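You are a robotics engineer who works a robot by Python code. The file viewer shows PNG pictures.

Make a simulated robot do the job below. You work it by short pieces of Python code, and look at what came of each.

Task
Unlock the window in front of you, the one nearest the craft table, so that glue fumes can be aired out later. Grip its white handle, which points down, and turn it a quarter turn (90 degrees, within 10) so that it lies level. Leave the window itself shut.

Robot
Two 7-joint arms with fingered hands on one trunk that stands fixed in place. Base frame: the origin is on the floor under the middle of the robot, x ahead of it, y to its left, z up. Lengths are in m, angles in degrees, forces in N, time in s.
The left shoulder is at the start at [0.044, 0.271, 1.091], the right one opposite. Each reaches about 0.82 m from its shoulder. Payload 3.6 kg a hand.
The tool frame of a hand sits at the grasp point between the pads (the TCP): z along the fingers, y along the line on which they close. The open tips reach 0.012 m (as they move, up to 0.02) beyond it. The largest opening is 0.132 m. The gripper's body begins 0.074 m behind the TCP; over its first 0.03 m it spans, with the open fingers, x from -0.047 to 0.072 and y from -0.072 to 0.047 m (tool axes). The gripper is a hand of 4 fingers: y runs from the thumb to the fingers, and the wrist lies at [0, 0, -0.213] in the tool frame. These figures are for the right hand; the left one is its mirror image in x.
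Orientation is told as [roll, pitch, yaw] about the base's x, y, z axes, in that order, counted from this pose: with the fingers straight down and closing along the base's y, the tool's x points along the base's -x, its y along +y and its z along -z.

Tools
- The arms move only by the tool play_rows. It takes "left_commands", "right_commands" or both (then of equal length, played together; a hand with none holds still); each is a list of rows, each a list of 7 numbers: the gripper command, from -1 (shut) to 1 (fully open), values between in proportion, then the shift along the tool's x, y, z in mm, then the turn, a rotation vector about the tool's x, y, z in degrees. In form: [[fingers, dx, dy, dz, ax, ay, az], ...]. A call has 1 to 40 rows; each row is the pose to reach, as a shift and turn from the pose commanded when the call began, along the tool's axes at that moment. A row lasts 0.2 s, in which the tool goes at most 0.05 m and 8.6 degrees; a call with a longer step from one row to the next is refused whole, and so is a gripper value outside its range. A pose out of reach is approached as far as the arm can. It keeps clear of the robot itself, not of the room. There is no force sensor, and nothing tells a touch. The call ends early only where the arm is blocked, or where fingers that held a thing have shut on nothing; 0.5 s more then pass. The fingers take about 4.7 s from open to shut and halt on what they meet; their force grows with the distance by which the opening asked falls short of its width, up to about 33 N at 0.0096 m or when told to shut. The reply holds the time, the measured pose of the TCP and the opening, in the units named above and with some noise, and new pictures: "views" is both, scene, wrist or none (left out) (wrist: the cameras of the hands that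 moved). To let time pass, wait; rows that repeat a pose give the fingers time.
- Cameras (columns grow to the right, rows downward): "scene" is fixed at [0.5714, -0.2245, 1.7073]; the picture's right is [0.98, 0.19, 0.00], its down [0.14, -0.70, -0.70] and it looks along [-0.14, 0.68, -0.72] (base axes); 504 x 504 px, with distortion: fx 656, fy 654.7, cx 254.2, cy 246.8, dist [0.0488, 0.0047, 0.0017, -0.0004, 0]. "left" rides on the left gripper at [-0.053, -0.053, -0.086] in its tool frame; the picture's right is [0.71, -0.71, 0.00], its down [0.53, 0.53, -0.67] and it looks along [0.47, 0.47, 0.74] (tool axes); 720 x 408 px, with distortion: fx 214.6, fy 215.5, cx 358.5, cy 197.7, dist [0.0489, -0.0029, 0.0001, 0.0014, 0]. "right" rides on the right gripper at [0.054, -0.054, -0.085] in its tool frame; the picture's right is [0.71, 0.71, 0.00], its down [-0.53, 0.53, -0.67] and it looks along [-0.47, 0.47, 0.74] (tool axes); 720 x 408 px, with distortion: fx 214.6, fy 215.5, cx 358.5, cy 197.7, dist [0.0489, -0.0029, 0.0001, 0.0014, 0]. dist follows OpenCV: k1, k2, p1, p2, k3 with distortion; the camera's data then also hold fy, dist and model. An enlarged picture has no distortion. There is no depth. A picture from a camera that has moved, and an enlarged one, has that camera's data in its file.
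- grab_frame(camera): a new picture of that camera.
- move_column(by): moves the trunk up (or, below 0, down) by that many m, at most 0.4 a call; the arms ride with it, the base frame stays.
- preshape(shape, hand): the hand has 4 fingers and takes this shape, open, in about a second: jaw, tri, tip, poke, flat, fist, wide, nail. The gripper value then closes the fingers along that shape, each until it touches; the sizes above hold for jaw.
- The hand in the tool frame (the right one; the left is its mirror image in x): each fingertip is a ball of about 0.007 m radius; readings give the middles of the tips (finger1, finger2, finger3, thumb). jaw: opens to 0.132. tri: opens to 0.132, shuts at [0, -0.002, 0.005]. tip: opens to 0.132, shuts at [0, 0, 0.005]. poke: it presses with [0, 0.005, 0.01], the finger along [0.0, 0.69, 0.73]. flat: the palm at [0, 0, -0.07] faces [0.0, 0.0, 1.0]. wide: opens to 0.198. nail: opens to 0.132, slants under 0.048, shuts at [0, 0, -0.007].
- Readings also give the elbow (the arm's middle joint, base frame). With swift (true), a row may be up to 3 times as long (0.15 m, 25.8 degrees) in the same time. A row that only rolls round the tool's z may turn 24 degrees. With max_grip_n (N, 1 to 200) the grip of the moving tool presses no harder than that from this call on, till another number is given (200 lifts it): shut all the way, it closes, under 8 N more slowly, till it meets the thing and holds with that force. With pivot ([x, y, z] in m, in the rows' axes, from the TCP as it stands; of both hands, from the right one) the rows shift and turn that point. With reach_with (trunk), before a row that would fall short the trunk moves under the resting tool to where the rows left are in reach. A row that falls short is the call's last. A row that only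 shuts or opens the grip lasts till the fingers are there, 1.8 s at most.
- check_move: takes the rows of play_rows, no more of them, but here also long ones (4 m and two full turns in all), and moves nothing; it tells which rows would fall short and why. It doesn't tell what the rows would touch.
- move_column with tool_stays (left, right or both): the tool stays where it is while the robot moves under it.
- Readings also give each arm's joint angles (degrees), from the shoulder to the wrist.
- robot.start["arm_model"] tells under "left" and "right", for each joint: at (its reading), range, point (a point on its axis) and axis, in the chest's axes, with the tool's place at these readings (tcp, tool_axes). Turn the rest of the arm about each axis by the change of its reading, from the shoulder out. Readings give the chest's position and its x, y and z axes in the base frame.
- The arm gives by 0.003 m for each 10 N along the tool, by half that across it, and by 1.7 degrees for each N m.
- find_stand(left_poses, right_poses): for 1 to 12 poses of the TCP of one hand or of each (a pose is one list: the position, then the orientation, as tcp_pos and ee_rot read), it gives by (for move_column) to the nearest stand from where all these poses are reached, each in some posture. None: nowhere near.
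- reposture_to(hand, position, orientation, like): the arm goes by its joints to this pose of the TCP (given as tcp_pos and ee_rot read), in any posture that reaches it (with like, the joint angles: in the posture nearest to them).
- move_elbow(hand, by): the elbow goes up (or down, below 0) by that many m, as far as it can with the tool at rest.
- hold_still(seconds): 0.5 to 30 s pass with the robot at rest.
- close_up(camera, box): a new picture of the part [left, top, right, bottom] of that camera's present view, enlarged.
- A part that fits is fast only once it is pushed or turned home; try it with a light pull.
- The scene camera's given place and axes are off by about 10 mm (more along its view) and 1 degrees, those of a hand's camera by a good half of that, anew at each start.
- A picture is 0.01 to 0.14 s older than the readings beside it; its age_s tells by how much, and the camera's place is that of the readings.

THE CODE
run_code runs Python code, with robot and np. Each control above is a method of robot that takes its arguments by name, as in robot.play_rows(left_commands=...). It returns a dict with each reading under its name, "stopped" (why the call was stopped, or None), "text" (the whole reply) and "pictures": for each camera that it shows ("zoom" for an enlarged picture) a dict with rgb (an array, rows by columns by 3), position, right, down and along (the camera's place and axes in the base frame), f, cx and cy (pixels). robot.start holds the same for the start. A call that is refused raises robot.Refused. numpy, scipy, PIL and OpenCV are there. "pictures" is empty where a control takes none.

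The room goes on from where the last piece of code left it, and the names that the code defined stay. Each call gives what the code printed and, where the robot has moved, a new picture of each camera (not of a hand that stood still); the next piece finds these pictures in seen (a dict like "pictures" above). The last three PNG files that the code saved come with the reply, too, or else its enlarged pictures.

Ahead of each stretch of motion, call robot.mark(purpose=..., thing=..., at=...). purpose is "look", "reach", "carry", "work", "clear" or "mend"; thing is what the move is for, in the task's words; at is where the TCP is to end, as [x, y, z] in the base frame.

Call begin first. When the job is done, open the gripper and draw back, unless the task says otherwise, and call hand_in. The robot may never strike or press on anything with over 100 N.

Request:
begin()

```text
The code runs in /workdir/runs/start0.
clock: 0.0
left_tcp_pos: [0.3446, 0.4097, 1.2059]
left_ee_rot: [0.0, 0.2, 0.1]
left_finger_gap: 0.1319
left_shape: jaw
left_fingertips: [[-0.0728, -0.0001, 0.0051], [0.0004, 0.0727, 0.0051], [0.0735, 0.0002, 0.0054], [0.0003, -0.0728, 0.0053]]
left_joint angles: [163.1, 88.1, -123.8, 90.0, 129.0, -115.2, 118.7]
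left_elbow: [0.1085, 0.5126, 1.2819]
right_tcp_pos: [0.3543, 0.013, 1.2178]
right_ee_rot: [0.1, -0.1, -0.1]
right_finger_gap: 0.1318
right_shape: jaw
right_fingertips: [[0.0722, -0.0005, 0.0051], [0.0002, 0.0721, 0.0049], [-0.0719, 0.0, 0.0053], [-0.0001, -0.0732, 0.0051]]
right_joint angles: [134.2, 26.8, -64.0, 63.7, 124.8, -115.2, -10.7]
right_elbow: [0.2823, -0.2315, 1.2955]
trunk travel left (down, up): [-0.332, 0.344]
chest position: [0.0157, -0.0001, 1.0541]
chest axes: [[0.9972, -0.0001, -0.0744], [0.0001, 1.0, -0.0001], [0.0744, 0.0001, 0.9972]]
at 0 s; pictures: scene, right, left
```

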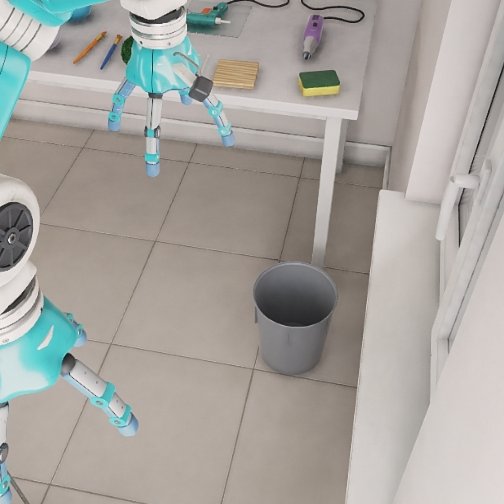

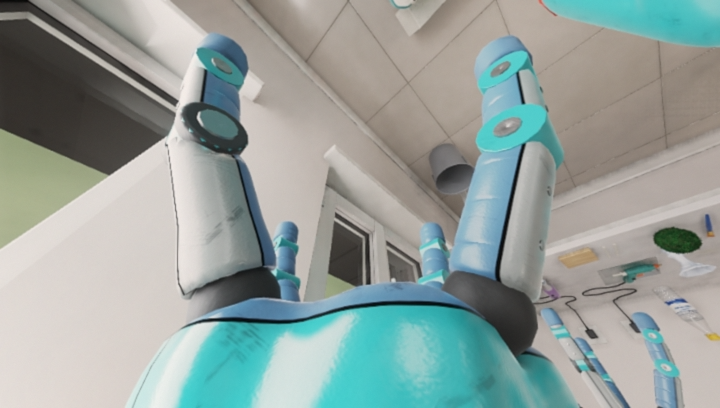

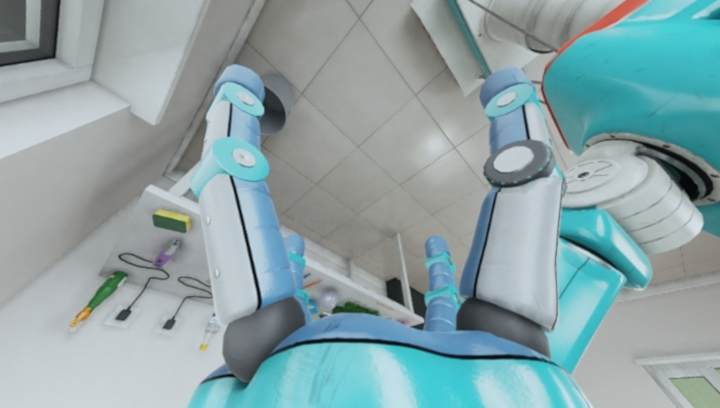

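```python
import json
print(robot.start.keys())
print(robot.start['arm_model'])
for k,p in robot.start['pictures'].items():
    print(k,{a:b for a,b in p.items() if a!='rgb'})
z=robot.close_up(camera='scene',box=[400,140,504,260])
print({a:b for a,b in z['pictures']['zoom'].items() if a!='rgb'}, z['pictures']['zoom']['rgb'].shape)
z2=robot.close_up(camera='scene',box=[330,0,504,504])
z3=robot.close_up(camera='right',box=[290,160,470,310])
```

```text
dict_keys(['stopped', 'text', 'clock', 'left_tcp_pos', 'left_ee_rot', 'left_finger_gap', 'left_shape', 'left_fingertips', 'left_joint angles', 'left_elbow', 'right_tcp_pos', 'right_ee_rot', 'right_finger_gap', 'right_shape', 'right_fingertips', 'right_joint angles', 'right_elbow', 'trunk travel left (down, up)', 'chest position', 'chest axes', 'pictures', 'arm_model'])
{'left': {'at': [163.09, 88.11, -123.78, 89.95, 128.98, -115.22, 118.67], 'range': [[-66.0, 170.0], [-23.0, 147.0], [-147.0, 147.0], [2.0, 144.0], [-164.0, 164.0], [-115.0, 115.0], [-172.0, 172.0]], 'point': [[0.0191, 0.2145, 0.0015], [0.0249, 0.2709, 0.0391], [0.0338, 0.3468, 0.0932], [0.0766, 0.5111, 0.2336], [0.1494, 0.4948, 0.295], [0.2983, 0.41, 0.3899], [0.3024, 0.41, 0.335]], 'axis': [[0.0002, -0.9553, -0.2956], [-0.957, -0.086, 0.2771], [-0.0946, -0.8104, -0.5782], [0.6429, 0.3937, -0.657], [-0.7601, 0.4332, -0.4842], [-0.4775, -0.8779, -0.0358], [-0.0747, -0.0001, 0.9972]], 'slides': [False, False, False, False, False, False, False], 'tcp': [0.3142, 0.41, 0.1776], 'tool_axes': [[-0.9972, -0.001, -0.0747], [-0.001, 1.0, 0.0], [0.0747, 0.0001, -0.9972]]}, 'right': {'at': [134.18, 26.83, -63.97, 63.7, 124.82, -115.23, -10.67], 'range': [[-66.0, 170.0], [-23.0, 147.0], [-147.0, 147.0], [2.0, 144.0], [-164.0, 164.0], [-115.0, 115.0], [-172.0, 172.0]], 'point':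 [[0.0191, -0.2146, 0.0014], [0.0335, -0.2726, 0.034], [0.0996, -0.2686, 0.1002], [0.2481, -0.2309, 0.2585], [0.2816, -0.1604, 0.3155], [0.3082, 0.0137, 0.4012], [0.3123, 0.0137, 0.3464]], 'axis': [[-0.0002, -0.9554, 0.2955], [0.6975, -0.2119, -0.6846], [0.7065, 0.0429, 0.7065], [-0.6795, -0.2381, 0.694], [0.1355, 0.8889, 0.4376], [0.9799, -0.1854, 0.0731], [0.0744, 0.0001, -0.9972]], 'slides': [False, False, False, False, False, False, False], 'tcp': [0.324, 0.0137, 0.1889], 'tool_axes': [[-0.9972, 0.0002, -0.0744], [0.0001, 1.0, 0.0001], [0.0744, 0.0001, -0.9972]]}}
scene {'position': array([ 0.5714, -0.2245,  1.7073]), 'right': array([0.981 , 0.1938, 0.    ]), 'down': array([ 0.139 , -0.7039, -0.6966]), 'along': array([-0.135 ,  0.6834, -0.7175]), 'f': 656.0, 'cx': 254.2, 'cy': 246.8, 'fy': 654.7, 'dist': array([ 0.0488,  0.0047,  0.0017, -0.0004,  0.    ]), 'model': 'radial', 'age_s': 0.032}
right {'position': array([ 0.3013, -0.0405,  1.3011]), 'right': array([-7.068e-01,  7.075e-01,  2.000e-04]), 'down': array([0.5266, 0.5259, 0.6679]), 'along': array([ 0.4724,  0.4722, -0.7443]), 'f': 214.6, 'cx': 358.5, 'cy': 197.7, 'fy': 215.5, 'dist': array([ 0.0489, -0.0029,  0.0001,  0.0014,  0.    ]), 'model': 'radial', 'age_s': 0.038}
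left {'position': array([0.3965, 0.3555, 1.2915]), 'right': array([-7.073e-01, -7.069e-01,  2.000e-04]), 'down': array([-0.525 ,  0.5256,  0.6695]), 'along': array([-0.4732,  0.4735, -0.7428]), 'f': 214.6, 'cx': 358.5, 'cy': 197.7, 'fy': 215.5, 'dist': array([ 0.0489, -0.0029,  0.0001,  0.0014,  0.    ]), 'model': 'radial', 'age_s': 0.048}
{'position': array([ 0.5714, -0.2245,  1.7073]), 'right': array([0.981 , 0.1938, 0.    ]), 'down': array([ 0.139 , -0.7039, -0.6966]), 'along': array([-0.135 ,  0.6834, -0.7175]), 'f': 2757.1, 'cx': -575.2, 'cy': 448.8, 'age_s': 0.032} (504, 504, 3)
at 0 s; pictures: 002_zoom.png, 003_zoom.png, 004_zoom.png
```

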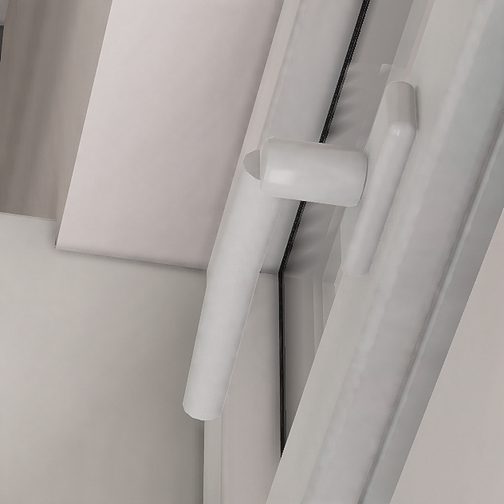

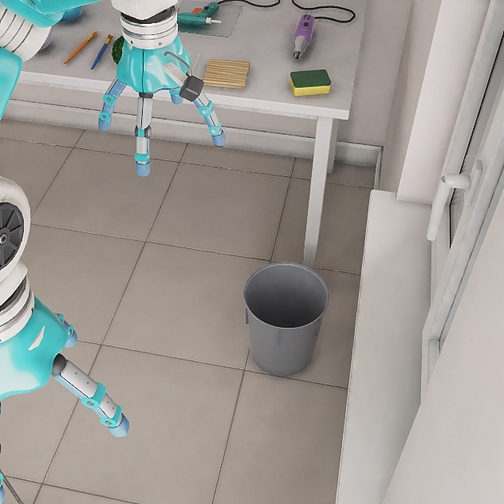

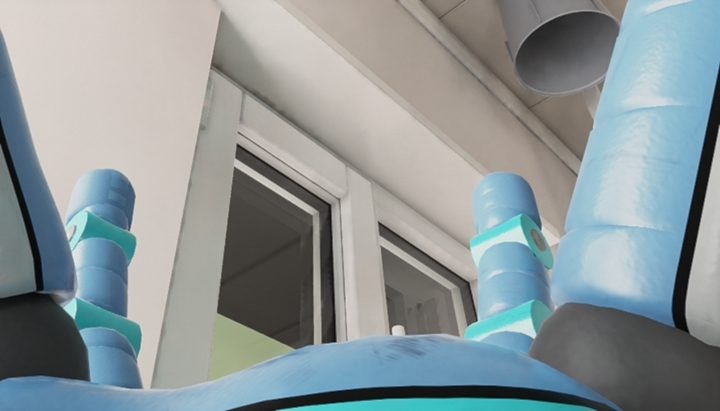

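```python
import cv2
from PIL import Image
from scipy.spatial.transform import Rotation as Rot
def ray(p,u,v):
    if 'dist' in p:
        K=np.array([[p['f'],0,p['cx']],[0,p.get('fy',p['f']),p['cy']],[0,0,1]])
        x,y=cv2.undistortPoints(np.array([[[u,v]]],float),K,np.array(p['dist']))[0,0]
    else:
        x,y=(u-p['cx'])/p['f'],(v-p['cy'])/p['f']
    d=np.array(p['along'])+x*np.array(p['right'])+y*np.array(p['down'])
    return np.array(p['position']),d/np.linalg.norm(d)
def tri(*rs):
    A=np.zeros((3,3));b=np.zeros(3)
    for o,d in rs:
        M=np.eye(3)-np.outer(d,d);A+=M;b+=M@o
    X=np.linalg.solve(A,b)
    return X,[float(np.linalg.norm(np.cross(X-o,d))) for o,d in rs]
def proj(p,X):
    X=np.atleast_2d(X)-np.array(p['position'])
    c=np.stack([X@p['right'],X@p['down'],X@p['along']],1)
    K=np.array([[p['f'],0,p['cx']],[0,p.get('fy',p['f']),p['cy']],[0,0,1]])
    return cv2.projectPoints(c,np.zeros(3),np.zeros(3),K,np.array(p.get('dist',np.zeros(5))))[0][:,0]
def onplane(r,ax,val):
    o,d=r; return o+d*(val-o[ax])/d[ax]
zs=z['pictures']['zoom'];zr=z3['pictures']['zoom']
print(tri(ray(zs,202,412),ray(zr,398,327)))
a=robot.close_up(camera='right',box=[360,260,420,300])
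b=robot.close_up(camera='left',box=[0,0,240,136])
c=robot.close_up(camera='scene',box=[380,180,504,420])
```

```text
(array([0.73000753, 0.58209458, 0.92328479]), [0.015530483411445176, 0.015530483411445016])
at 0 s; pictures: 005_zoom.png, 006_zoom.png, 007_zoom.png
```

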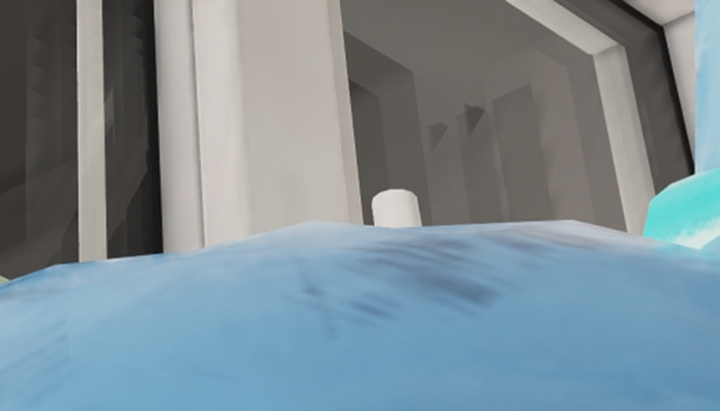

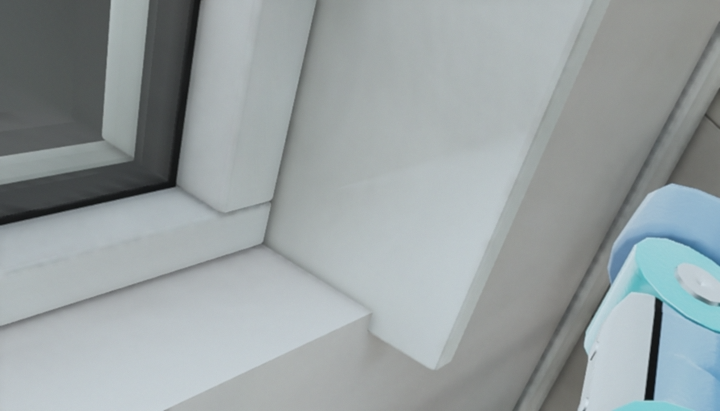

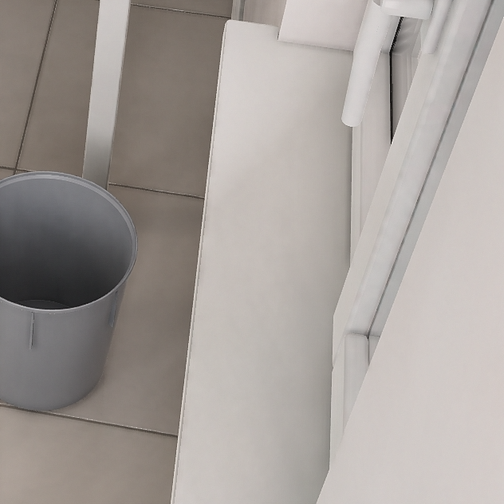

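```python
za=a['pictures']['zoom'];zb=b['pictures']['zoom'];zc=c['pictures']['zoom']
S=robot.start['pictures']
print('sill corner',tri(ray(zc,227,21),ray(zb,437,369)))
print('reveal corner',tri(ray(zs,57,247),ray(zb,370,314)))
print('frame corner on z', onplane(ray(zb,265,243),2,0.8))
print('tip',tri(ray(zs,202,412),ray(za,395,192)))
print('bin',tri(ray(S['scene'],295,295),ray(zr,568,53)))
print(ray(zs,202,412),ray(za,395,192))
for n in S: Image.fromarray(S[n]['rgb']).resize((S[n]['rgb'].shape[1]*2,S[n]['rgb'].shape[0]*2),Image.LANCZOS).save(n+'_big.png')
```

```text
sill corner (array([0.63023913, 0.99382595, 0.6647066 ]), [0.015346515494263786, 0.015346515494263696])
reveal corner (array([0.69037424, 0.98013524, 0.65994349]), [0.014017422307398306, 0.014017422307398145])
frame corner on z [0.67862468 0.82172498 0.8       ]
tip (array([0.73025997, 0.58302636, 0.92216222]), [0.015712410354128205, 0.01571241035412828])
bin (array([0.45305612, 1.01836325, 0.18932317]), [0.022528244772482442, 0.022528244772482393])
(array([ 0.5714, -0.2245,  1.7073]), array([ 0.13442468,  0.71930861, -0.6815608 ])) (array([ 0.3013, -0.0405,  1.3011]), array([ 0.51395475,  0.72432303, -0.45957227]))
at 0 s; pictures: scene_big.png, right_big.png, left_big.png
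```

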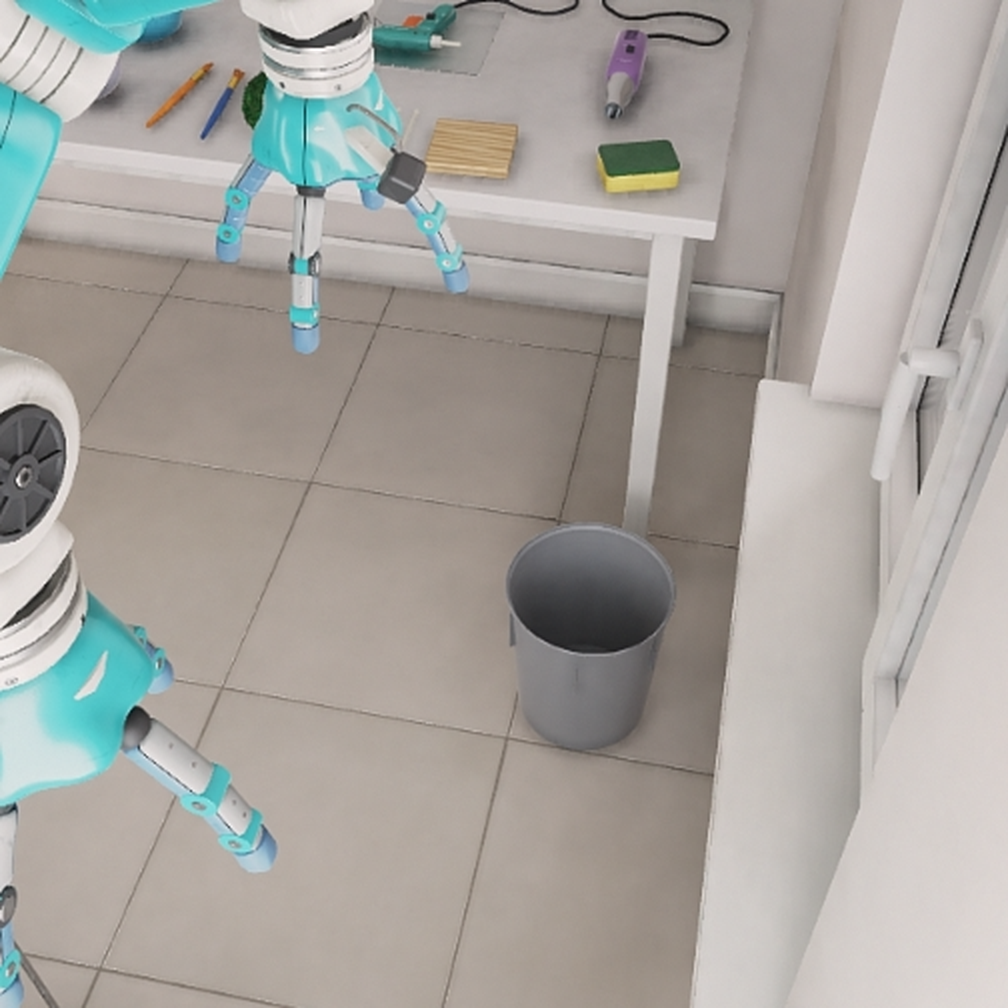

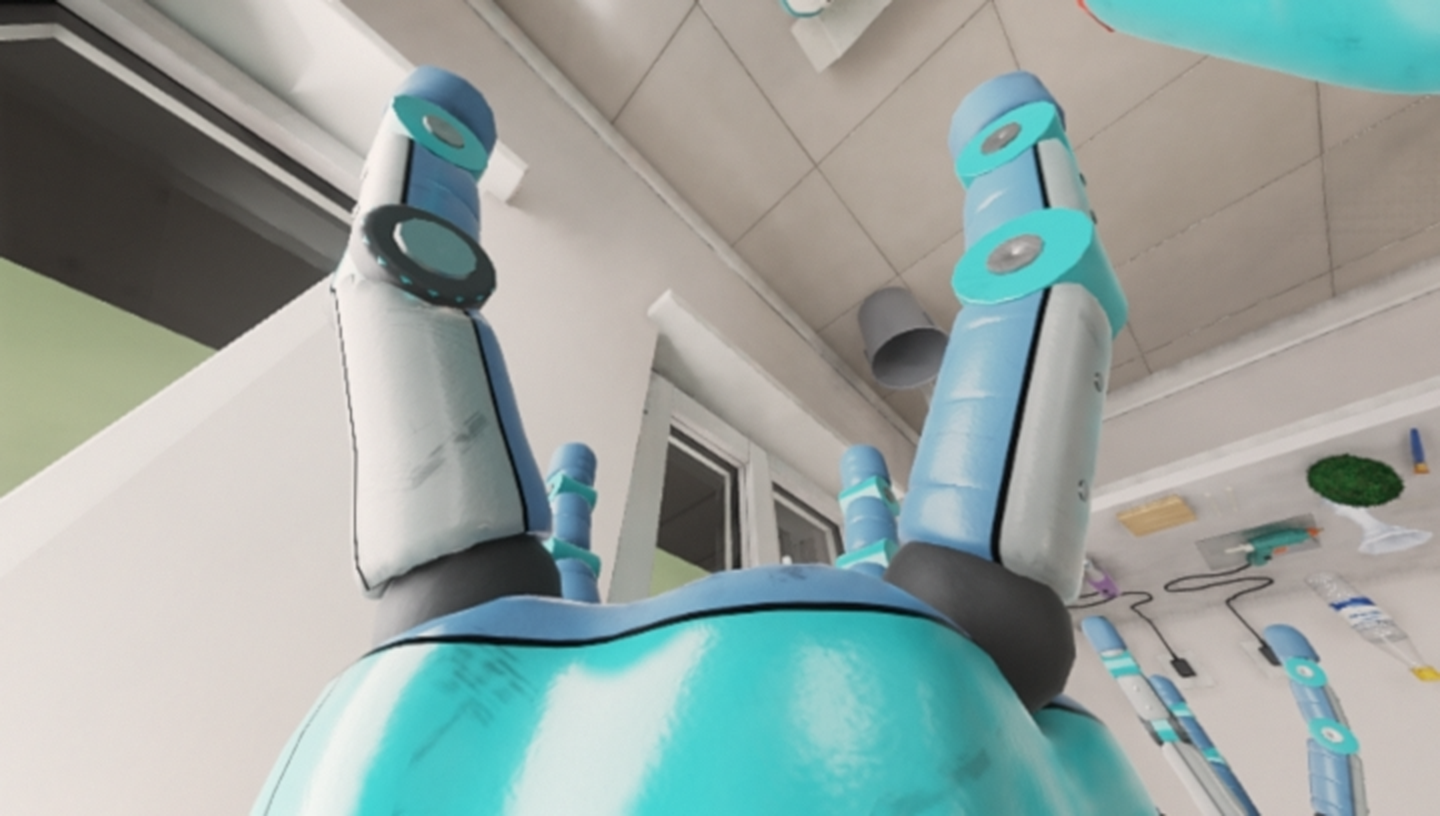

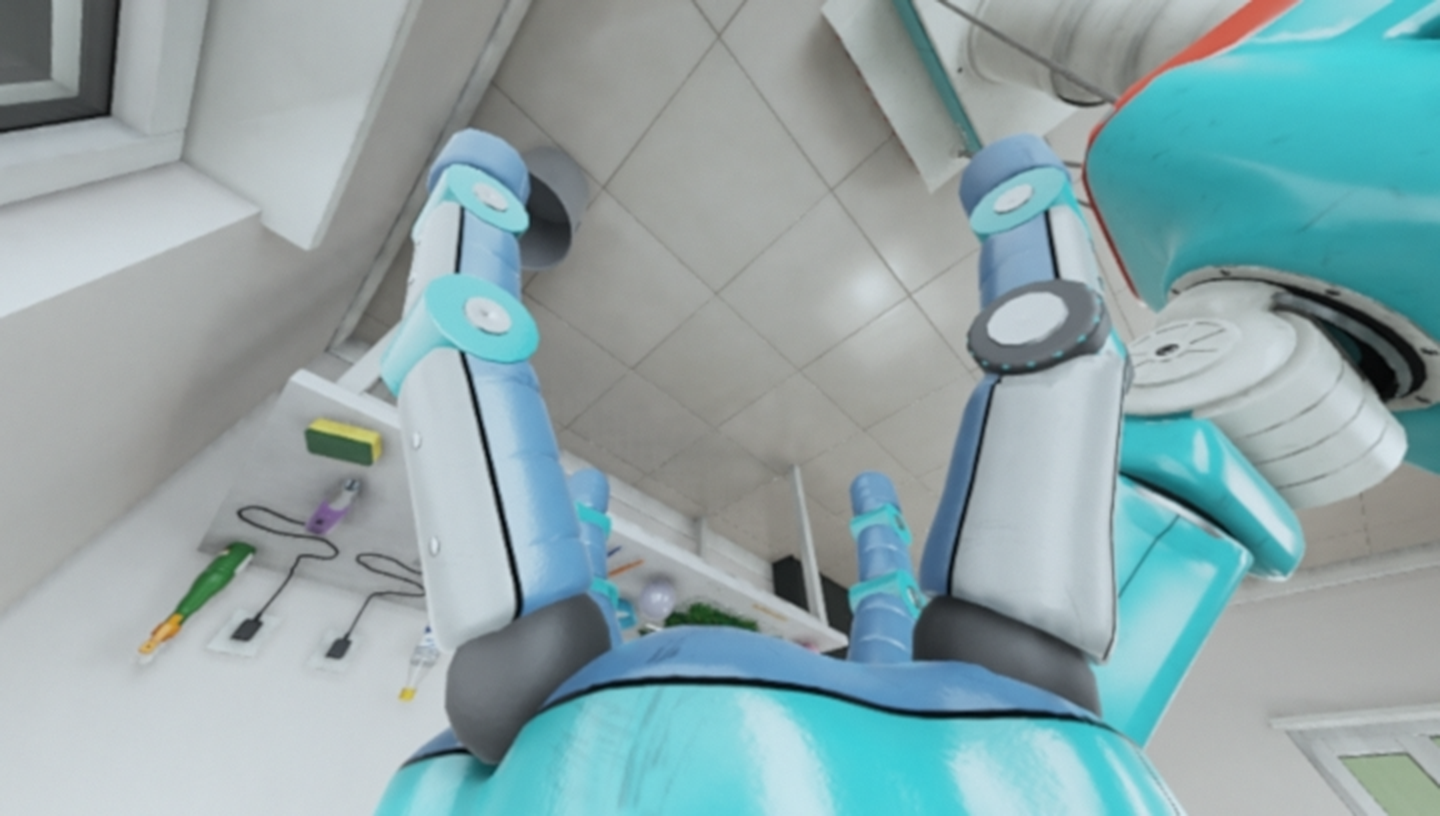

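```python
def B(u,v): return ((u+.5)/2-.5,(v+.5)/2-.5)
for n,pts in dict(scene=[(311,482),(221,687),(507,737),(560,521),(378,324),(600,353),(170,296),(100,967)],left=[(720,35),(606,187),(832,190),(717,292),(910,294),(634,369),(802,371)],right=[(817,166),(696,3),(992,3),(900,274),(1321,155)]).items():
    for p in pts: print(n,p,onplane(ray(S[n],*B(*p)),2,0).round(3))
R0=np.diag([-1.,1,-1])
def Rof(e): return Rot.from_euler('xyz',e,degrees=True).as_matrix()@R0
st=robot.start
for h in ['left','right']:
    T=np.array(st[h+'_tcp_pos'])+np.array(st[h+'_fingertips'])@Rof(st[h+'_ee_rot']).T
    print(h,T.round(3),proj(S['scene'],T)*2+.5, proj(S['right'],T)*2+.5)
```

```text
scene (311, 482) [-0.111  1.362  0.   ]
scene (221, 687) [-0.114  0.896 -0.   ]
scene (507, 737) [0.348 0.891 0.   ]
scene (560, 521) [0.352 1.354 0.   ]
scene (378, 324) [-0.112  1.832 -0.   ]
scene (600, 353) [0.354 1.829 0.   ]
scene (170, 296) [-0.567  1.838  0.   ]
scene (100, 967) [-0.113  0.435  0.   ]
left (720, 35) [0.346 0.399 0.   ]
left (606, 187) [0.347 0.846 0.   ]
left (832, 190) [-0.106  0.405  0.   ]
left (717, 292) [-0.098  0.853  0.   ]
left (910, 294) [-0.557  0.41   0.   ]
left (634, 369) [-0.102  1.307  0.   ]
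left (802, 371) [-0.565  0.859  0.   ]
right (817, 166) [0.343 0.384 0.   ]
right (696, 3) [ 0.344 -0.065  0.   ]
right (992, 3) [-0.104  0.398  0.   ]
right (900, 274) [0.342 0.829 0.   ]
right (1321, 155) [-0.549  1.293  0.   ]
left [[0.417 0.41  1.201]
 [0.344 0.482 1.201]
 [0.271 0.41  1.201]
 [0.344 0.337 1.201]] [[463.65711252 310.17879182]
 [379.96631474 230.4707181 ]
 [239.08606857 281.99731378]
 [316.55972565 369.85485241]] [[1027.95912552  699.60367508]
 [1173.76323635  706.27645233]
 [1298.26633168  659.46892087]
 [1108.55761639  651.30101268]]
right [[ 0.282  0.013  1.213]
 [ 0.354  0.085  1.213]
 [ 0.426  0.013  1.213]
 [ 0.354 -0.06   1.213]] [[ -59.88326652  822.73502419]
 [ 169.92329277  706.91698137]
 [ 271.49665172  880.80102755]
 [  22.2848103  1027.52783675]] [[994.39507439 171.7418783 ]
 [866.28586124 497.81517856]
 [572.02920617 496.45654924]
 [439.80096677 169.98867294]]
at 0 s; pictures: none, as the robot has not moved
```

```python
f1=robot.close_up(camera='scene',box=[95,50,245,200])['pictures']['zoom']
f2=robot.close_up(camera='scene',box=[0,300,160,460])['pictures']['zoom']
f3=robot.close_up(camera='right',box=[520,220,720,340])['pictures']['zoom']
```

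```text
at 0 s; pictures: 008_zoom.png, 009_zoom.png, 010_zoom.png
```

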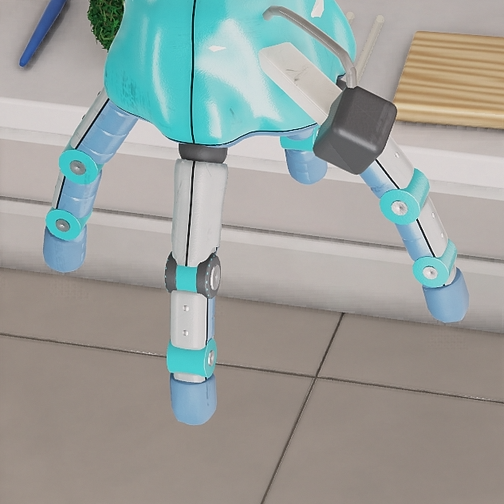

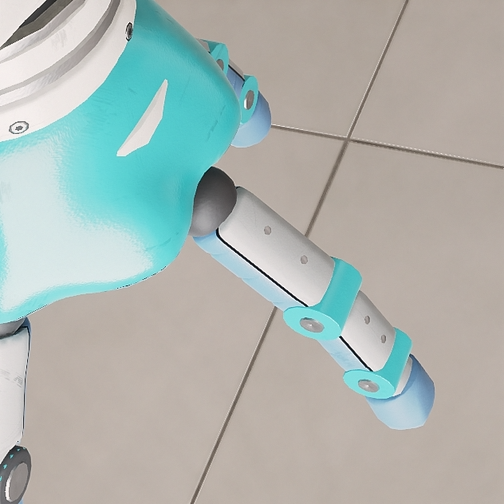

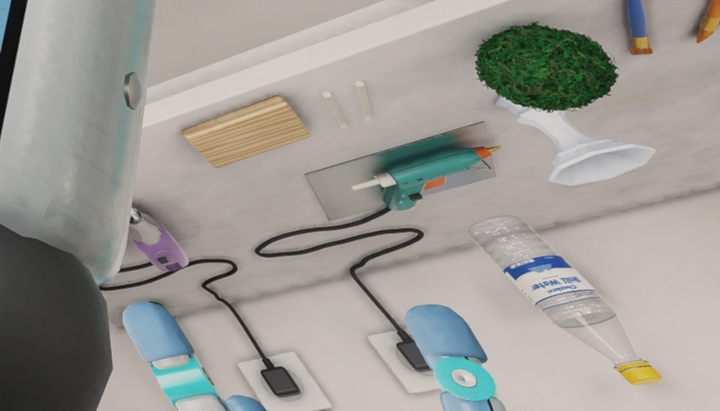

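```python
from scipy.optimize import least_squares
TL=np.array(st['left_tcp_pos'])+np.array(st['left_fingertips'])@Rof(st['left_ee_rot']).T
TR=np.array(st['right_tcp_pos'])+np.array(st['right_fingertips'])@Rof(st['right_ee_rot']).T
def corr(p,c):
    # c: 3 translation, 3 rot in camera frame
    M=np.stack([p['right'],p['down'],p['along']],1)
    M2=M@Rot.from_rotvec(c[3:]).as_matrix()
    q=dict(p);q['position']=np.array(p['position'])+M@c[:3]
    q['right'],q['down'],q['along']=M2.T
    return q
obs=[] # cam,pic,uv,point
def add(cam,pic,uv,pt,sig=0.003): obs.append((cam,pic,uv,pt,sig))
for uv,X in [((449,305),TL[0]),((307,167),TL[1]),((63,256),TL[2]),((194,407),TL[3])]: add(0,f1,uv,X,0.004)
for uv,X in [((250,130),TR[1]),((410,408),TR[2])]: add(0,f2,uv,X,0.004)
for uv,X in [((148,322),TL[3]),((432,327),TL[2])]: add(2,f3,uv,X,0.015)
grid={'scene':[((311,482),(-1,2)),((221,687),(-1,1)),((507,737),(0,1)),((560,521),(0,2)),((378,324),(-1,3)),((600,353),(0,3)),((170,296),(-2,3)),((100,967),(-1,0))],
'left':[((720,35),(0,0)),((606,187),(0,1)),((832,190),(-1,0)),((717,292),(-1,1)),((910,294),(-2,0)),((634,369),(-1,2)),((802,371),(-2,1))],
'right':[((817,166),(0,0)),((696,3),(0,-1)),((900,274),(0,1)),((1321,155),(-2,2))]}
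ci={'scene':0,'left':1,'right':2}
for n in grid:
    for uv,g in grid[n]: add(ci[n],S[n],B(*uv),g,0.002 if n=='scene' else 0.004)
add(0,zc,(227,21),'sill',.002);add(1,zb,(437,369),'sill')
add(0,zs,(57,247),'rev',.002);add(1,zb,(370,314),'rev')
add(0,zs,(202,408),'tip',.002);add(2,za,(395,194),'tip')
add(0,S['scene'],B(716,221),'tab',.002);add(1,S['left'],B(291,378),'tab',.005)
init=dict(sill=[.63,.99,.66],rev=[.69,.98,.66],tip=[.73,.58,.92],tab=[.55,1.2,.75])
def solve():
    names=list(init)
    def res(x):
        C=x[:18].reshape(3,6);g=x[18:22];P=dict(zip(names,x[22:].reshape(-1,3)))
        r=[]
        for cam,pic,uv,pt,sig in obs:
            if isinstance(pt,str): X=P[pt]
            elif isinstance(pt,tuple):
                cs,sn=np.cos(g[3]),np.sin(g[3]); X=np.array([g[0]+g[2]*(cs*pt[0]-sn*pt[1]),g[1]+g[2]*(sn*pt[0]+cs*pt[1]),0])
            else: X=pt
            o,d=ray(corr(pic,C[cam]),*uv); e=(X-o)/np.linalg.norm(X-o)
            r+=list((e-d)/sig)
        for i,s in enumerate([1,.6,.6]): r+=list(C[i,:3]/(0.008*s))+list(C[i,3:]/(np.radians(.8)*s))
        return np.array(r)
    x0=np.r_[np.zeros(18),.346,.4,.45,0,np.ravel([init[n] for n in names])]
    s=least_squares(res,x0)
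    cov=np.linalg.inv(s.jac.T@s.jac); sd=np.sqrt(np.diag(cov))
    C=s.x[:18].reshape(3,6)
    print('cost',s.cost,len(obs));print((C[:,:3]*1000).round(1),np.degrees(C[:,3:]).round(2),s.x[18:22].round(4))
    P=dict(zip(names,s.x[22:].reshape(-1,3)))
    for n,e in zip(names,sd[22:].reshape(-1,3)): print(n,P[n].round(4),e.round(4))
    return C,P,s
C,P,s=solve()
zsc=corr(zs,C[0])
y=P['tip'][1]
for n,uv in dict(hub_end=(268,168),hub_base=(358,180),top=(256,165),plate_top=(402,88),plate_bot=(355,270),tip=(202,408)).items(): print(n,onplane(ray(zsc,*uv),1,y).round(4))
zbc=corr(zb,C[1]);zrc=corr(zr,C[2])
zz=P['rev'][2]
for uv in [(265,243),(317,0),(370,314),(437,369),(592,0)]: print(onplane(ray(zbc,*uv),2,zz).round(3))
for uv in [(212,65),(220,10),(470,250),(395,0),(575,170)]: print('r',onplane(ray(zrc,*uv),2,zz).round(3))
for uv in [(227,21),(173,500)]: print('s',onplane(ray(corr(zc,C[0]),*uv),2,zz).round(3))
```

```text
cost 7.336970245967767 35
[[ 4.5  2.1  6.9]
 [-0.4  0.6 -1.2]
 [ 2.8  4.7 -2.4]] [[-0.99 -0.08  0.14]
 [ 0.2  -0.18 -0.04]
 [-0.5  -0.05  0.11]] [ 0.3514  0.3979  0.4515 -0.0106]
sill [0.6436 1.0254 0.615 ] [0.0059 0.0199 0.0187]
rev [0.7042 1.0021 0.619 ] [0.0063 0.0177 0.0169]
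tip [0.7245 0.5587 0.9372] [0.0042 0.0081 0.0075]
tab [0.5616 1.1645 0.7432] [0.0055 0.0351 0.0247]
hub_end [0.7226 0.5587 1.0599]
hub_base [0.7536 0.5587 1.0594]
top [0.7183 0.5587 1.0605]
plate_top [0.7581 0.5587 1.1015]
plate_bot [0.7624 0.5587 1.0179]
tip [0.724  0.5587 0.9385]
[0.789 0.995 0.619]
[0.786 0.753 0.619]
[0.705 1.003 0.619]
[0.642 1.021 0.619]
[0.638 0.605 0.619]
r [0.783 0.257 0.619]
r [0.7   0.204 0.619]
r [0.788 0.924 0.619]
r [0.522 0.361 0.619]
r [0.521 0.85  0.619]
s [0.644 1.022 0.619]
s [0.637 0.393 0.619]
at 0 s; pictures: none, as the robot has not moved
```

```python
for n,uv in dict(frameL=(212,70),st1=(243,93),glassL=(236,143),glassR=(332,205),stileL=(347,165),stileR=(372,183),glass2=(380,224),glass2R=(470,283)).items(): print(n,onplane(ray(zrc,*uv),0,0.768).round(3))
zac=corr(za,C[2])
for uv in [(160,200),(202,200),(243,200),(358,200)]: print(onplane(ray(zac,*uv),0,0.768).round(3))
def eul(R): return Rot.from_matrix(R@R0.T).as_euler('xyz',degrees=True)
def Rf(roll): return Rot.from_euler('x',roll,degrees=True).as_matrix()@Rot.from_euler('y',-90,degrees=True).as_matrix()@R0
piv=np.array([.722,.559,1.06])
for r0 in [-45,45]:
  for rad in [.07,.085]:
    poses=[]
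    for a_ in [0,30,60,90,-45,-90]:
        p=piv+Rot.from_euler('x',a_,degrees=True).apply([0,0,-rad])
        poses.append(list(p)+list(eul(Rf(r0+a_+0.01))))
    print(r0,rad,robot.find_stand(left_poses=poses)['text'])
```

```text
frameL [0.768 0.249 0.65 ]
st1 [0.768 0.308 0.653]
glassL [0.768 0.305 0.755]
glassR [0.768 0.491 0.756]
stileL [0.768 0.533 0.651]
stileR [0.768 0.595 0.652]
glass2 [0.768 0.604 0.731]
glass2R [0.768 0.854 0.731]
[0.768 0.487 0.949]
[0.768 0.508 0.941]
[0.768 0.529 0.933]
[0.768 0.595 0.91 ]
-45 0.07 by: None
-45 0.085 by: None
45 0.07 by: None
45 0.085 by: None
at 0 s; pictures: scene
```

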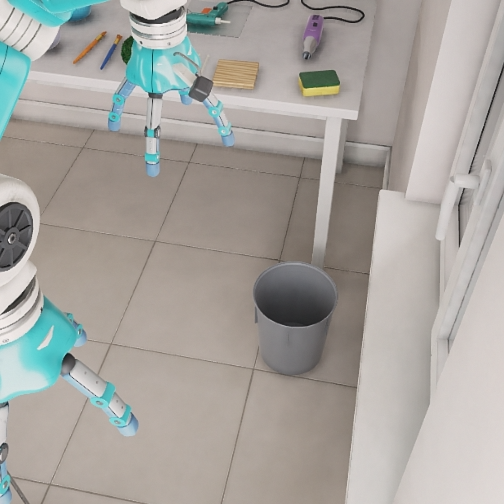

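```python
am=st['arm_model']['left']
q0=np.array(am['at']);rng=np.array(am['range']);PT=np.array(am['point']);AX=np.array(am['axis']);AX/=np.linalg.norm(AX,axis=1)[:,None]
cp=np.array(st['chest position']);cR=np.array(st['chest axes']).T
def fk(q,cp=cp,cR=cR,full=False):
    R=np.eye(3);t=np.zeros(3);pts=[]
    for i in range(7):
        pts.append(cp+cR@(R@PT[i]+t))
        Ri=Rot.from_rotvec(AX[i]*np.radians(q[i]-q0[i])).as_matrix()
        t=R@(PT[i]-Ri@PT[i])+t;R=R@Ri
    p=cp+cR@(R@np.array(am['tcp'])+t);Rt=cR@R@np.array(am['tool_axes']).T
    return (p,Rt,np.array(pts)) if full else (p,Rt)
print(fk(q0,full=True))
for r0 in [-45,45]:
  for a_ in [0,30,60,90,-45,-90]:
        p=piv+Rot.from_euler('x',a_,degrees=True).apply([0,0,-.075])
        print(r0,a_,p.round(3),robot.find_stand(left_poses=[list(p)+list(eul(Rf(r0+a_+0.01)))])['text'])
```

```text
(array([0.34227468, 0.40988634, 1.20778524]), array([[-9.9996562e-01, -8.9720000e-04,  2.9917000e-04],
       [-9.0775000e-04,  1.0000001e+00, -7.1900000e-06],
       [-2.9906000e-04, -2.5600000e-05, -9.9996553e-01]]), array([[0.03487957, 0.21439824, 1.05415331],
       [0.04346641, 0.27080142, 1.09121087],
       [0.05637412, 0.34670594, 1.14448964],
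       [0.10951647, 0.5110157 , 1.28129577],
       [0.18667916, 0.49471456, 1.33710916],
       [0.34221432, 0.40990916, 1.42067376],
       [0.34221828, 0.40990326, 1.36562244]]))
-45 0 [0.722 0.559 0.985] by: -0.2
-45 30 [0.722 0.596 0.995] by: -0.2
-45 60 [0.722 0.624 1.022] by: -0.2
-45 90 [0.722 0.634 1.06 ] by: None
-45 -45 [0.722 0.506 1.007] by: -0.2
-45 -90 [0.722 0.484 1.06 ] by: -0.1
45 0 [0.722 0.559 0.985] by: -0.2
45 30 [0.722 0.596 0.995] by: -0.2
45 60 [0.722 0.624 1.022] by: -0.2
45 90 [0.722 0.634 1.06 ] by: None
45 -45 [0.722 0.506 1.007] by: -0.2
45 -90 [0.722 0.484 1.06 ] by: -0.1
at 0 s; pictures: scene
```

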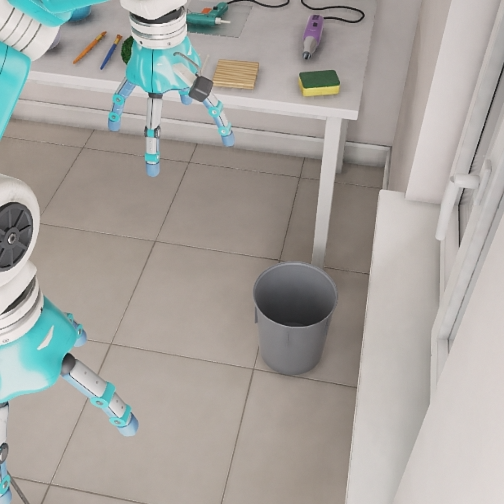

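```python
pc=np.array([0.3435,0.41,1.2065]);Rc=R0.copy()
def row(g,p,R,p_=None,R_=None):
    p_=pc if p_ is None else p_;R_=Rc if R_ is None else R_
    return [float(g)]+list(map(float,R_.T@(p-p_)*1000))+list(map(float,Rot.from_matrix(R_.T@R).as_rotvec(degrees=True)))
def Rx(a): return Rot.from_euler('x',a,degrees=True).as_matrix()
def Ry(a): return Rot.from_euler('y',a,degrees=True).as_matrix()
def Rz(a): return Rot.from_euler('z',a,degrees=True).as_matrix()
for r0 in [-45,45]:
    rows=[row(1,np.array([.6,.559,.99]),Rf(r0))]
    for a_ in [0,30,60,90]:
        rows.append(row(1,piv+Rx(a_)@[0,0,-.075],Rf(r0+a_)))
    r=robot.check_move(left_commands=rows);print(r0,r['text'])
def ik(p,R,qi,cp=cp,cR=cR,w=1e-4):
    def res(q):
        pp,RR=fk(q,cp,cR)
        return np.r_[(pp-p)*10,Rot.from_matrix(RR@R.T).as_rotvec(),w*(q-qi)]
    s=least_squares(res,np.clip(qi,rng[:,0]+.01,rng[:,1]-.01),bounds=(rng[:,0],rng[:,1]))
    return s.x,np.linalg.norm(s.fun[:3])/10
for r0 in [-45,45]:
    q=q0.copy()
    rv=Rot.from_matrix(Rf(r0)@R0.T).as_rotvec()
    for t in np.linspace(0.1,1,10):
        q,e=ik(pc+(np.array([.6,.559,.99])-pc)*t,Rot.from_rotvec(rv*t).as_matrix()@R0,q)
        print(r0,round(t,1),q.round(0),round(e,4))
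    for a_ in [0,30,60,90]:
        q,e=ik(piv+Rx(a_)@[0,0,-.075],Rf(r0+a_),q);print(r0,a_,q.round(0),round(e,4))
```

```text
-45 left hand would fall short: row 1, 2, 3, 4 (row 1: joint 3, 7 at its end (1 is at the shoulder); short by 0.072 m and 19.0 degrees; another posture of the arm reaches the last pose; with reach_with the robot looks for a place from which the rows are in reach)
left fingertips at the last pose, as now bent (base frame): [[0.726, 0.583, 1.113], [0.726, 0.686, 1.113], [0.726, 0.686, 1.009], [0.726, 0.583, 1.009]]
45 left hand would fall short: row 1 (row 1: joint 7 at its end (1 is at the shoulder); short by 0.038 m and 10.0 degrees; another posture of the arm reaches the last pose; with reach_with the robot looks for a place from which the rows are in reach)
left fingertips at the last pose, as now bent (base frame): [[0.726, 0.583, 1.009], [0.726, 0.583, 1.113], [0.726, 0.686, 1.113], [0.726, 0.686, 1.009]]
-45 0.1 [ 162.   94. -124.   93.  124. -106.  120.] 0.0
-45 0.2 [ 162.  100. -125.   97.  118.  -97.  122.] 0.0
-45 0.3 [ 160.  106. -126.  101.  113.  -86.  124.] 0.0
-45 0.4 [ 158.  112. -128.  104.  107.  -75.  125.] 0.0
-45 0.5 [ 156.  116. -131.  107.  102.  -62.  127.] 0.0
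-45 0.6 [ 154.  119. -136.  108.   96.  -47.  130.] 0.0
-45 0.7 [ 152.  119. -143.  108.   90.  -29.  136.] 0.0
-45 0.8 [ 141.  113. -147.  106.   58.   -7.  172.] 0.0
-45 0.9 [ 126.  103. -147.  102.  121.   21.  118.] 0.0
-45 1.0 [ 111.   92. -144.   96.  121.   42.  129.] 0.0
-45 0 [  98.   69. -137.   63.  120.   37.  148.] 0.0
-45 30 [  97.   67. -143.   54.  113.   38.  133.] 0.0
-45 60 [  98.   67. -147.   47.  106.   38.  116.] 0.0
-45 90 [ 101.   68. -147.   44.   97.   35.   94.] 0.0
45 0.1 [ 162.   92. -124.   96.  120. -107.  115.] 0.0
45 0.2 [ 162.   97. -124.  102.  111.  -99.  111.] 0.0
45 0.3 [ 160.  101. -125.  108.  101.  -90.  109.] 0.0
45 0.4 [ 158.  106. -127.  113.   91.  -81.  107.] 0.0
45 0.5 [ 155.  111. -130.  117.   80.  -69.  105.] 0.0
45 0.6 [ 151.  114. -134.  118.   68.  -56.  106.] 0.0
45 0.7 [ 147.  115. -140.  117.   52.  -40.  111.] 0.0
45 0.8 [ 140.  111. -146.  113.   21.  -25.  137.] 0.0
45 0.9 [ 55. 105. -67. 108. -18. -22. 172.] 0.0
45 1.0 [ 18.  87. -22.  95. -40. -15. 172.] 0.0
45 0 [ 48.  67. -37.  63. -45.  -1. 166.] 0.0
45 30 [ 47.  63. -23.  54. -55.  10. 136.] 0.0
45 60 [ 51.  62. -16.  47. -61.  19. 105.] 0.0
45 90 [ 55.  63. -15.  44. -67.  23.  81.] 0.0
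at 0 s; pictures: scene
```

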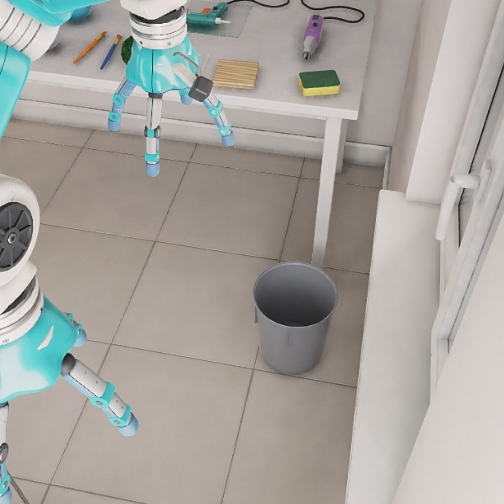

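```python
ppre=np.array([.60,.559,.99])
rs=np.random.default_rng(0)
sols=[]
for r0 in [-45,45,135]:
    out=[]
    for k in range(40):
        qi=rng[:,0]+(rng[:,1]-rng[:,0])*rs.uniform(.15,.85,7)
        q,e=ik(ppre,Rf(r0),qi)
        if e<1e-3:
            el=fk(q,full=True)[2][3]
            m=np.minimum(q-rng[:,0],rng[:,1]-q).min()
            path=np.array([fk(q0+(q-q0)*t)[0] for t in np.linspace(0,1,21)])
            out.append((el[2],q,el,m,np.linalg.norm(np.diff(path,axis=0),axis=1).sum(),path[:,0].max()))
    out.sort(key=lambda o:o[0])
    for o in out:
        if o[3]>12: print(r0,o[1].round(0),o[2].round(2),'margin',round(o[3]),'len',round(o[4],2),'xmax',round(o[5],2))
```

```text
0.62
-45 [  13.   60.    9.   95. -131.   19.  -34.] [0.11 0.55 0.91] margin 33 len 0.81 xmax 0.67
-45 [ 69.   6.  90.  97.  25. -85.  60.] [0.34 0.28 0.93] margin 29 len 1.19 xmax 0.61
-45 [  13.   65.    5.   95. -138.   16.  -22.] [0.1  0.56 0.93] margin 26 len 0.8 xmax 0.67
-45 [  13.   77.   -8.   95.   -4.  -10. -144.] [0.1  0.58 0.99] margin 28 len 0.5 xmax 0.67
-45 [  14.   81.  -12.   95.  -20.  -11. -124.] [0.1  0.59 1.01] margin 48 len 0.49 xmax 0.67
-45 [ 15.  83. -16.  95. 151.  12.  67.] [0.1  0.59 1.02] margin 13 len 0.61 xmax 0.63
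-45 [ 87.  10. 112.  97.  10. -91.  40.] [0.37 0.27 1.02] margin 24 len 1.35 xmax 0.6
-45 [  16.   84.  -17.   95.  -32.  -13. -109.] [0.1  0.59 1.02] margin 49 len 0.48 xmax 0.66
-45 [ 19.  88. -24.  95. -42. -15. -95.] [0.1  0.59 1.04] margin 49 len 0.49 xmax 0.65
-45 [ 21.  89. -27.  95. -44. -16. -91.] [0.1  0.59 1.05] margin 49 len 0.49 xmax 0.65
-45 [ 22.  90. -28.  95. 135.  17.  91.] [0.11 0.59 1.05] margin 29 len 0.56 xmax 0.63
-45 [ 94.  13. 121.  97.   3. -92.  32.] [0.37 0.28 1.06] margin 23 len 1.43 xmax 0.6
-45 [ 27.  93. -38.  96. 130.  20.  99.] [0.11 0.59 1.07] margin 34 len 0.53 xmax 0.63
-45 [ 36.  95. -49.  96. -53. -23. -75.] [0.11 0.59 1.08] margin 48 len 0.52 xmax 0.63
-45 [ 44.  97. -60.  97. -55. -25. -71.] [0.12 0.58 1.1 ] margin 47 len 0.53 xmax 0.62
-45 [ 46.  97. -62.  97. 125.  26. 110.] [0.12 0.58 1.1 ] margin 39 len 0.5 xmax 0.62
-45 [ 60.  98. -79.  97. -57. -29. -66.] [0.13 0.58 1.11] margin 47 len 0.55 xmax 0.62
-45 [ 64.  98. -85.  97. -57. -29. -64.] [0.13 0.58 1.12] margin 47 len 0.56 xmax 0.62
-45 [ 66.  98. -86.  97. -58. -30. -64.] [0.13 0.58 1.12] margin 47 len 0.56 xmax 0.62
-45 [ 69.  98. -90.  97. 122.  30. 117.] [0.13 0.58 1.12] margin 42 len 0.48 xmax 0.62
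-45 [  80.   98. -103.   97.  121.   32.  119.] [0.14 0.57 1.13] margin 43 len 0.47 xmax 0.62
45 [ 37.  18.  51.  96.  47. -61.   3.] [0.23 0.38 0.82] margin 41 len 0.93 xmax 0.64
45 [ 26.  31.  36.  96.  53. -47.  17.] [0.18 0.44 0.82] margin 48 len 0.84 xmax 0.65
45 [ 38.  17.  53.  96.  46. -63.   1.] [0.24 0.37 0.83] margin 40 len 0.95 xmax 0.64
45 [ 39.  17.  54.  96.  46. -64.   0.] [0.24 0.37 0.83] margin 40 len 0.95 xmax 0.64
45 [ 24.  34.  32.  96.  55. -44.  20.] [0.17 0.46 0.83] margin 48 len 0.81 xmax 0.65
45 [ 43.  14.  58.  97.  43. -67.  -4.] [0.26 0.35 0.83] margin 37 len 0.98 xmax 0.64
45 [ 21.  39.  27.  95.  56. -39.  26.] [0.15 0.48 0.84] margin 49 len 0.78 xmax 0.65
45 [ 21.  40.  27.  95.  56. -38.  27.] [0.15 0.48 0.84] margin 49 len 0.77 xmax 0.65
45 [ 47.  11.  64.  97.  40. -71.  -8.] [0.27 0.33 0.85] margin 34 len 1.02 xmax 0.63
45 [ 19.  44.  23.  95.  56. -34.  31.] [0.14 0.5  0.85] margin 49 len 0.75 xmax 0.66
45 [ 17.  48.  19.  95.  56. -30.  36.] [0.13 0.52 0.87] margin 49 len 0.72 xmax 0.66
45 [ 15.  52.  16.  95.  55. -26.  42.] [0.12 0.53 0.88] margin 49 len 0.7 xmax 0.66
45 [ 14.  57.  12.  95.  52. -22.  49.] [0.11 0.54 0.9 ] margin 49 len 0.66 xmax 0.66
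45 [ 14.  59.  10.  95.  50. -20.  54.] [0.11 0.55 0.91] margin 49 len 0.65 xmax 0.66
45 [  13.   65.    5.   95. -137.   16. -114.] [0.1  0.56 0.93] margin 27 len 0.8 xmax 0.67
45 [ 12.  66.   4.  95.  41. -15.  69.] [0.1  0.56 0.93] margin 49 len 0.6 xmax 0.66
45 [ 12.  66.   4.  95.  40. -15.  71.] [0.1  0.56 0.94] margin 49 len 0.6 xmax 0.66
45 [ 78.   7. 101.  97.  18. -89. -39.] [0.35 0.27 0.97] margin 26 len 1.26 xmax 0.6
45 [ 13.  75.  -5.  95.  11. -11. 109.] [0.1  0.58 0.97] margin 49 len 0.52 xmax 0.67
45 [ 13.  78.  -9.  95.  -8. -11. 132.] [0.1  0.58 0.99] margin 40 len 0.5 xmax 0.67
45 [ 15.  83. -16.  95. 151.  12. -23.] [0.1  0.59 1.02] margin 13 len 0.61 xmax 0.63
45 [ 32.  94. -44.  96. 128.  22.  13.] [0.11 0.59 1.08] margin 36 len 0.52 xmax 0.63
45 [ 39.  96. -53.  96. 126.  24.  17.] [0.12 0.59 1.09] margin 38 len 0.51 xmax 0.62
45 [ 50.  97. -67.  97. 124.  26.  21.] [0.12 0.58 1.1 ] margin 40 len 0.5 xmax 0.62
45 [  55.   98.  -73.   97.  -56.  -27. -157.] [0.12 0.58 1.11] margin 15 len 0.54 xmax 0.62
45 [ 62.  98. -82.  97. 123.  29.  25.] [0.13 0.58 1.12] margin 41 len 0.48 xmax 0.62
45 [ 63.  98. -83.  97. 123.  29.  25.] [0.13 0.58 1.12] margin 41 len 0.48 xmax 0.62
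45 [ 65.  98. -86.  97. 122.  30.  26.] [0.13 0.58 1.12] margin 42 len 0.48 xmax 0.62
45 [ 66.  98. -86.  97. 122.  30.  26.] [0.13 0.58 1.12] margin 42 len 0.48 xmax 0.62
45 [  76.   98.  -99.   97.  -58.  -32. -152.] [0.13 0.57 1.13] margin 20 len 0.57 xmax 0.62
45 [  79.   98. -102.   97.  121.   32.   29.] [0.14 0.57 1.13] margin 43 len 0.47 xmax 0.62
45 [  80.   98. -104.   97.  -59.  -33. -151.] [0.14 0.57 1.13] margin 21 len 0.57 xmax 0.62
45 [  83.   98. -107.   97.  121.   33.   30.] [0.14 0.57 1.14] margin 40 len 0.47 xmax 0.62
45 [  89.   97. -115.   97.  -59.  -34. -148.] [0.14 0.57 1.14] margin 24 len 0.58 xmax 0.61
135 [  30.   25.   42.   96. -129.   54.  101.] [0.2  0.42 0.82] margin 35 len 1.19 xmax 0.63
135 [ 27.  29.  38.  96.  53. -50. -75.] [0.19 0.43 0.82] margin 48 len 0.85 xmax 0.65
135 [ 26.  30.  36.  96.  53. -48. -74.] [0.18 0.44 0.82] margin 48 len 0.84 xmax 0.65
135 [ 24.  33.  33.  96.  54. -45. -70.] [0.17 0.46 0.83] margin 48 len 0.82 xmax 0.65
135 [ 23.  35.  31.  96.  55. -43. -69.] [0.17 0.46 0.83] margin 48 len 0.81 xmax 0.65
135 [  22.   37.   29.   96. -125.   41.  113.] [0.16 0.47 0.83] margin 39 len 1.01 xmax 0.65
135 [ 22.  37.  29.  95.  55. -41. -66.] [0.16 0.47 0.84] margin 49 len 0.79 xmax 0.65
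135 [  47.   12.   63.   97. -139.   71.   82.] [0.27 0.34 0.84] margin 25 len 1.5 xmax 0.62
135 [ 17.  47.  20.  95.  56. -31. -55.] [0.13 0.51 0.86] margin 49 len 0.73 xmax 0.66
135 [ 16.  51.  17.  95.  55. -28. -50.] [0.12 0.52 0.87] margin 49 len 0.7 xmax 0.66
135 [ 15.  54.  14.  95.  54. -25. -45.] [0.12 0.53 0.89] margin 49 len 0.68 xmax 0.66
135 [  60.    7.   79.   97.   32.  -80. -111.] [0.31 0.3  0.89] margin 30 len 1.12 xmax 0.62
135 [ 12.  69.   2.  95.  34. -13. -10.] [0.1  0.57 0.95] margin 49 len 0.58 xmax 0.67
135 [ 12.  69.   1.  95.  33. -13.  -9.] [0.1  0.57 0.95] margin 49 len 0.57 xmax 0.67
135 [ 12.  70.   1.  95.  30. -13.  -5.] [0.1  0.57 0.95] margin 49 len 0.57 xmax 0.67
135 [ 12.  71.  -0.  95.  27. -12.  -1.] [0.1  0.57 0.96] margin 49 len 0.56 xmax 0.67
135 [ 12.  72.  -2.  95.  22. -11.   5.] [0.1  0.58 0.96] margin 49 len 0.55 xmax 0.67
135 [ 12.  74.  -4.  95.  11. -11.  18.] [0.1  0.58 0.97] margin 49 len 0.53 xmax 0.67
135 [ 13.  75.  -5.  95.   9. -11.  20.] [0.1  0.58 0.98] margin 49 len 0.52 xmax 0.67
135 [ 13.  75.  -5.  95.   9. -11.  21.] [0.1  0.58 0.98] margin 49 len 0.52 xmax 0.67
135 [ 13.  76.  -6.  95.   4. -10.  27.] [0.1  0.58 0.98] margin 49 len 0.51 xmax 0.67
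135 [ 13.  78.  -9.  95.  -6. -11.  40.] [0.1  0.58 0.99] margin 49 len 0.5 xmax 0.67
135 [ 15.  82. -14.  95. -25. -12.  63.] [0.1  0.59 1.01] margin 49 len 0.48 xmax 0.66
135 [ 15.  83. -15.  95. -27. -12.  65.] [0.1  0.59 1.01] margin 49 len 0.48 xmax 0.66
135 [ 18.  87. -22.  95. -40. -15.  82.] [0.1  0.59 1.04] margin 49 len 0.49 xmax 0.65
135 [ 28.  93. -38.  96. -50. -20. 100.] [0.11 0.59 1.07] margin 48 len 0.51 xmax 0.63
135 [ 33.  95. -45.  96. 128.  22. -76.] [0.11 0.59 1.08] margin 36 len 0.52 xmax 0.63
135 [ 40.  96. -55.  96. 126.  24. -72.] [0.12 0.58 1.09] margin 38 len 0.51 xmax 0.62
135 [ 44.  97. -60.  97. -55. -25. 109.] [0.12 0.58 1.1 ] margin 47 len 0.53 xmax 0.62
135 [ 51.  98. -69.  97. 124.  27. -68.] [0.12 0.58 1.11] margin 40 len 0.49 xmax 0.62
135 [ 51.  98. -69.  97. -56. -27. 112.] [0.12 0.58 1.11] margin 47 len 0.54 xmax 0.62
135 [ 65.  98. -85.  97. 122.  29. -64.] [0.13 0.58 1.12] margin 42 len 0.48 xmax 0.62
135 [ 70.  98. -91.  97. -58. -30. 117.] [0.13 0.58 1.12] margin 47 len 0.56 xmax 0.62
135 [ 76.  98. -99.  97. 122.  32. -62.] [0.13 0.57 1.13] margin 42 len 0.47 xmax 0.62
135 [ 76.  98. -99.  97. 122.  32. -62.] [0.13 0.57 1.13] margin 42 len 0.47 xmax 0.62
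135 [  98.   96. -126.   96.  121.   37.  -56.] [0.15 0.57 1.15] margin 21 len 0.46 xmax 0.62
at 0 s; pictures: none, as the robot has not moved
```

```python
ppre=np.array([.60,.559,.98])
qpre,e=ik(ppre,Rf(45),np.array([79,98,-102,97,121,32,29.]))
print(qpre.round(1),e)
robot.mark(purpose='reach',thing='white window handle',at=[0.72,0.559,0.98])
r1=robot.reposture_to(hand='left',position=list(map(float,ppre)),orientation=list(map(float,eul(Rf(45)))),like=list(map(float,qpre)))
print(r1['text'])
```

```text
[  77.8   97.2 -102.5   96.5  120.7   33.7   29.8] 6.891209196543937e-08
clock: 3.9
left_tcp_pos: [0.602, 0.5595, 0.9796]
left_ee_rot: [89.9, -45.1, -89.7]
left_finger_gap: 0.1319
left_shape: jaw
left_fingertips: [[-0.0728, -0.0001, 0.0051], [0.0004, 0.0727, 0.0051], [0.0735, 0.0002, 0.0054], [0.0003, -0.0728, 0.0053]]
left_joint angles: [77.3, 97.4, -101.8, 96.7, 121.2, 33.6, 29.3]
left_elbow: [0.1403, 0.5754, 1.1267]
right_tcp_pos: [0.3542, 0.013, 1.2175]
right_ee_rot: [0.1, 0.0, -0.1]
right_finger_gap: 0.1318
right_shape: jaw
right_fingertips: [[0.0722, -0.0005, 0.0051], [0.0002, 0.0721, 0.0049], [-0.0719, 0.0, 0.0053], [-0.0001, -0.0732, 0.0051]]
right_joint angles: [134.1, 26.9, -64.0, 63.8, 124.9, -115.2, -10.6]
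right_elbow: [0.2823, -0.2315, 1.2955]
trunk travel left (down, up): [-0.332, 0.344]
chest position: [0.0157, -0.0001, 1.0542]
chest axes: [[0.9972, -0.0001, -0.0744], [0.0001, 1.0, -0.0001], [0.0744, 0.0001, 0.9972]]
at 4 s; pictures: scene, left
```

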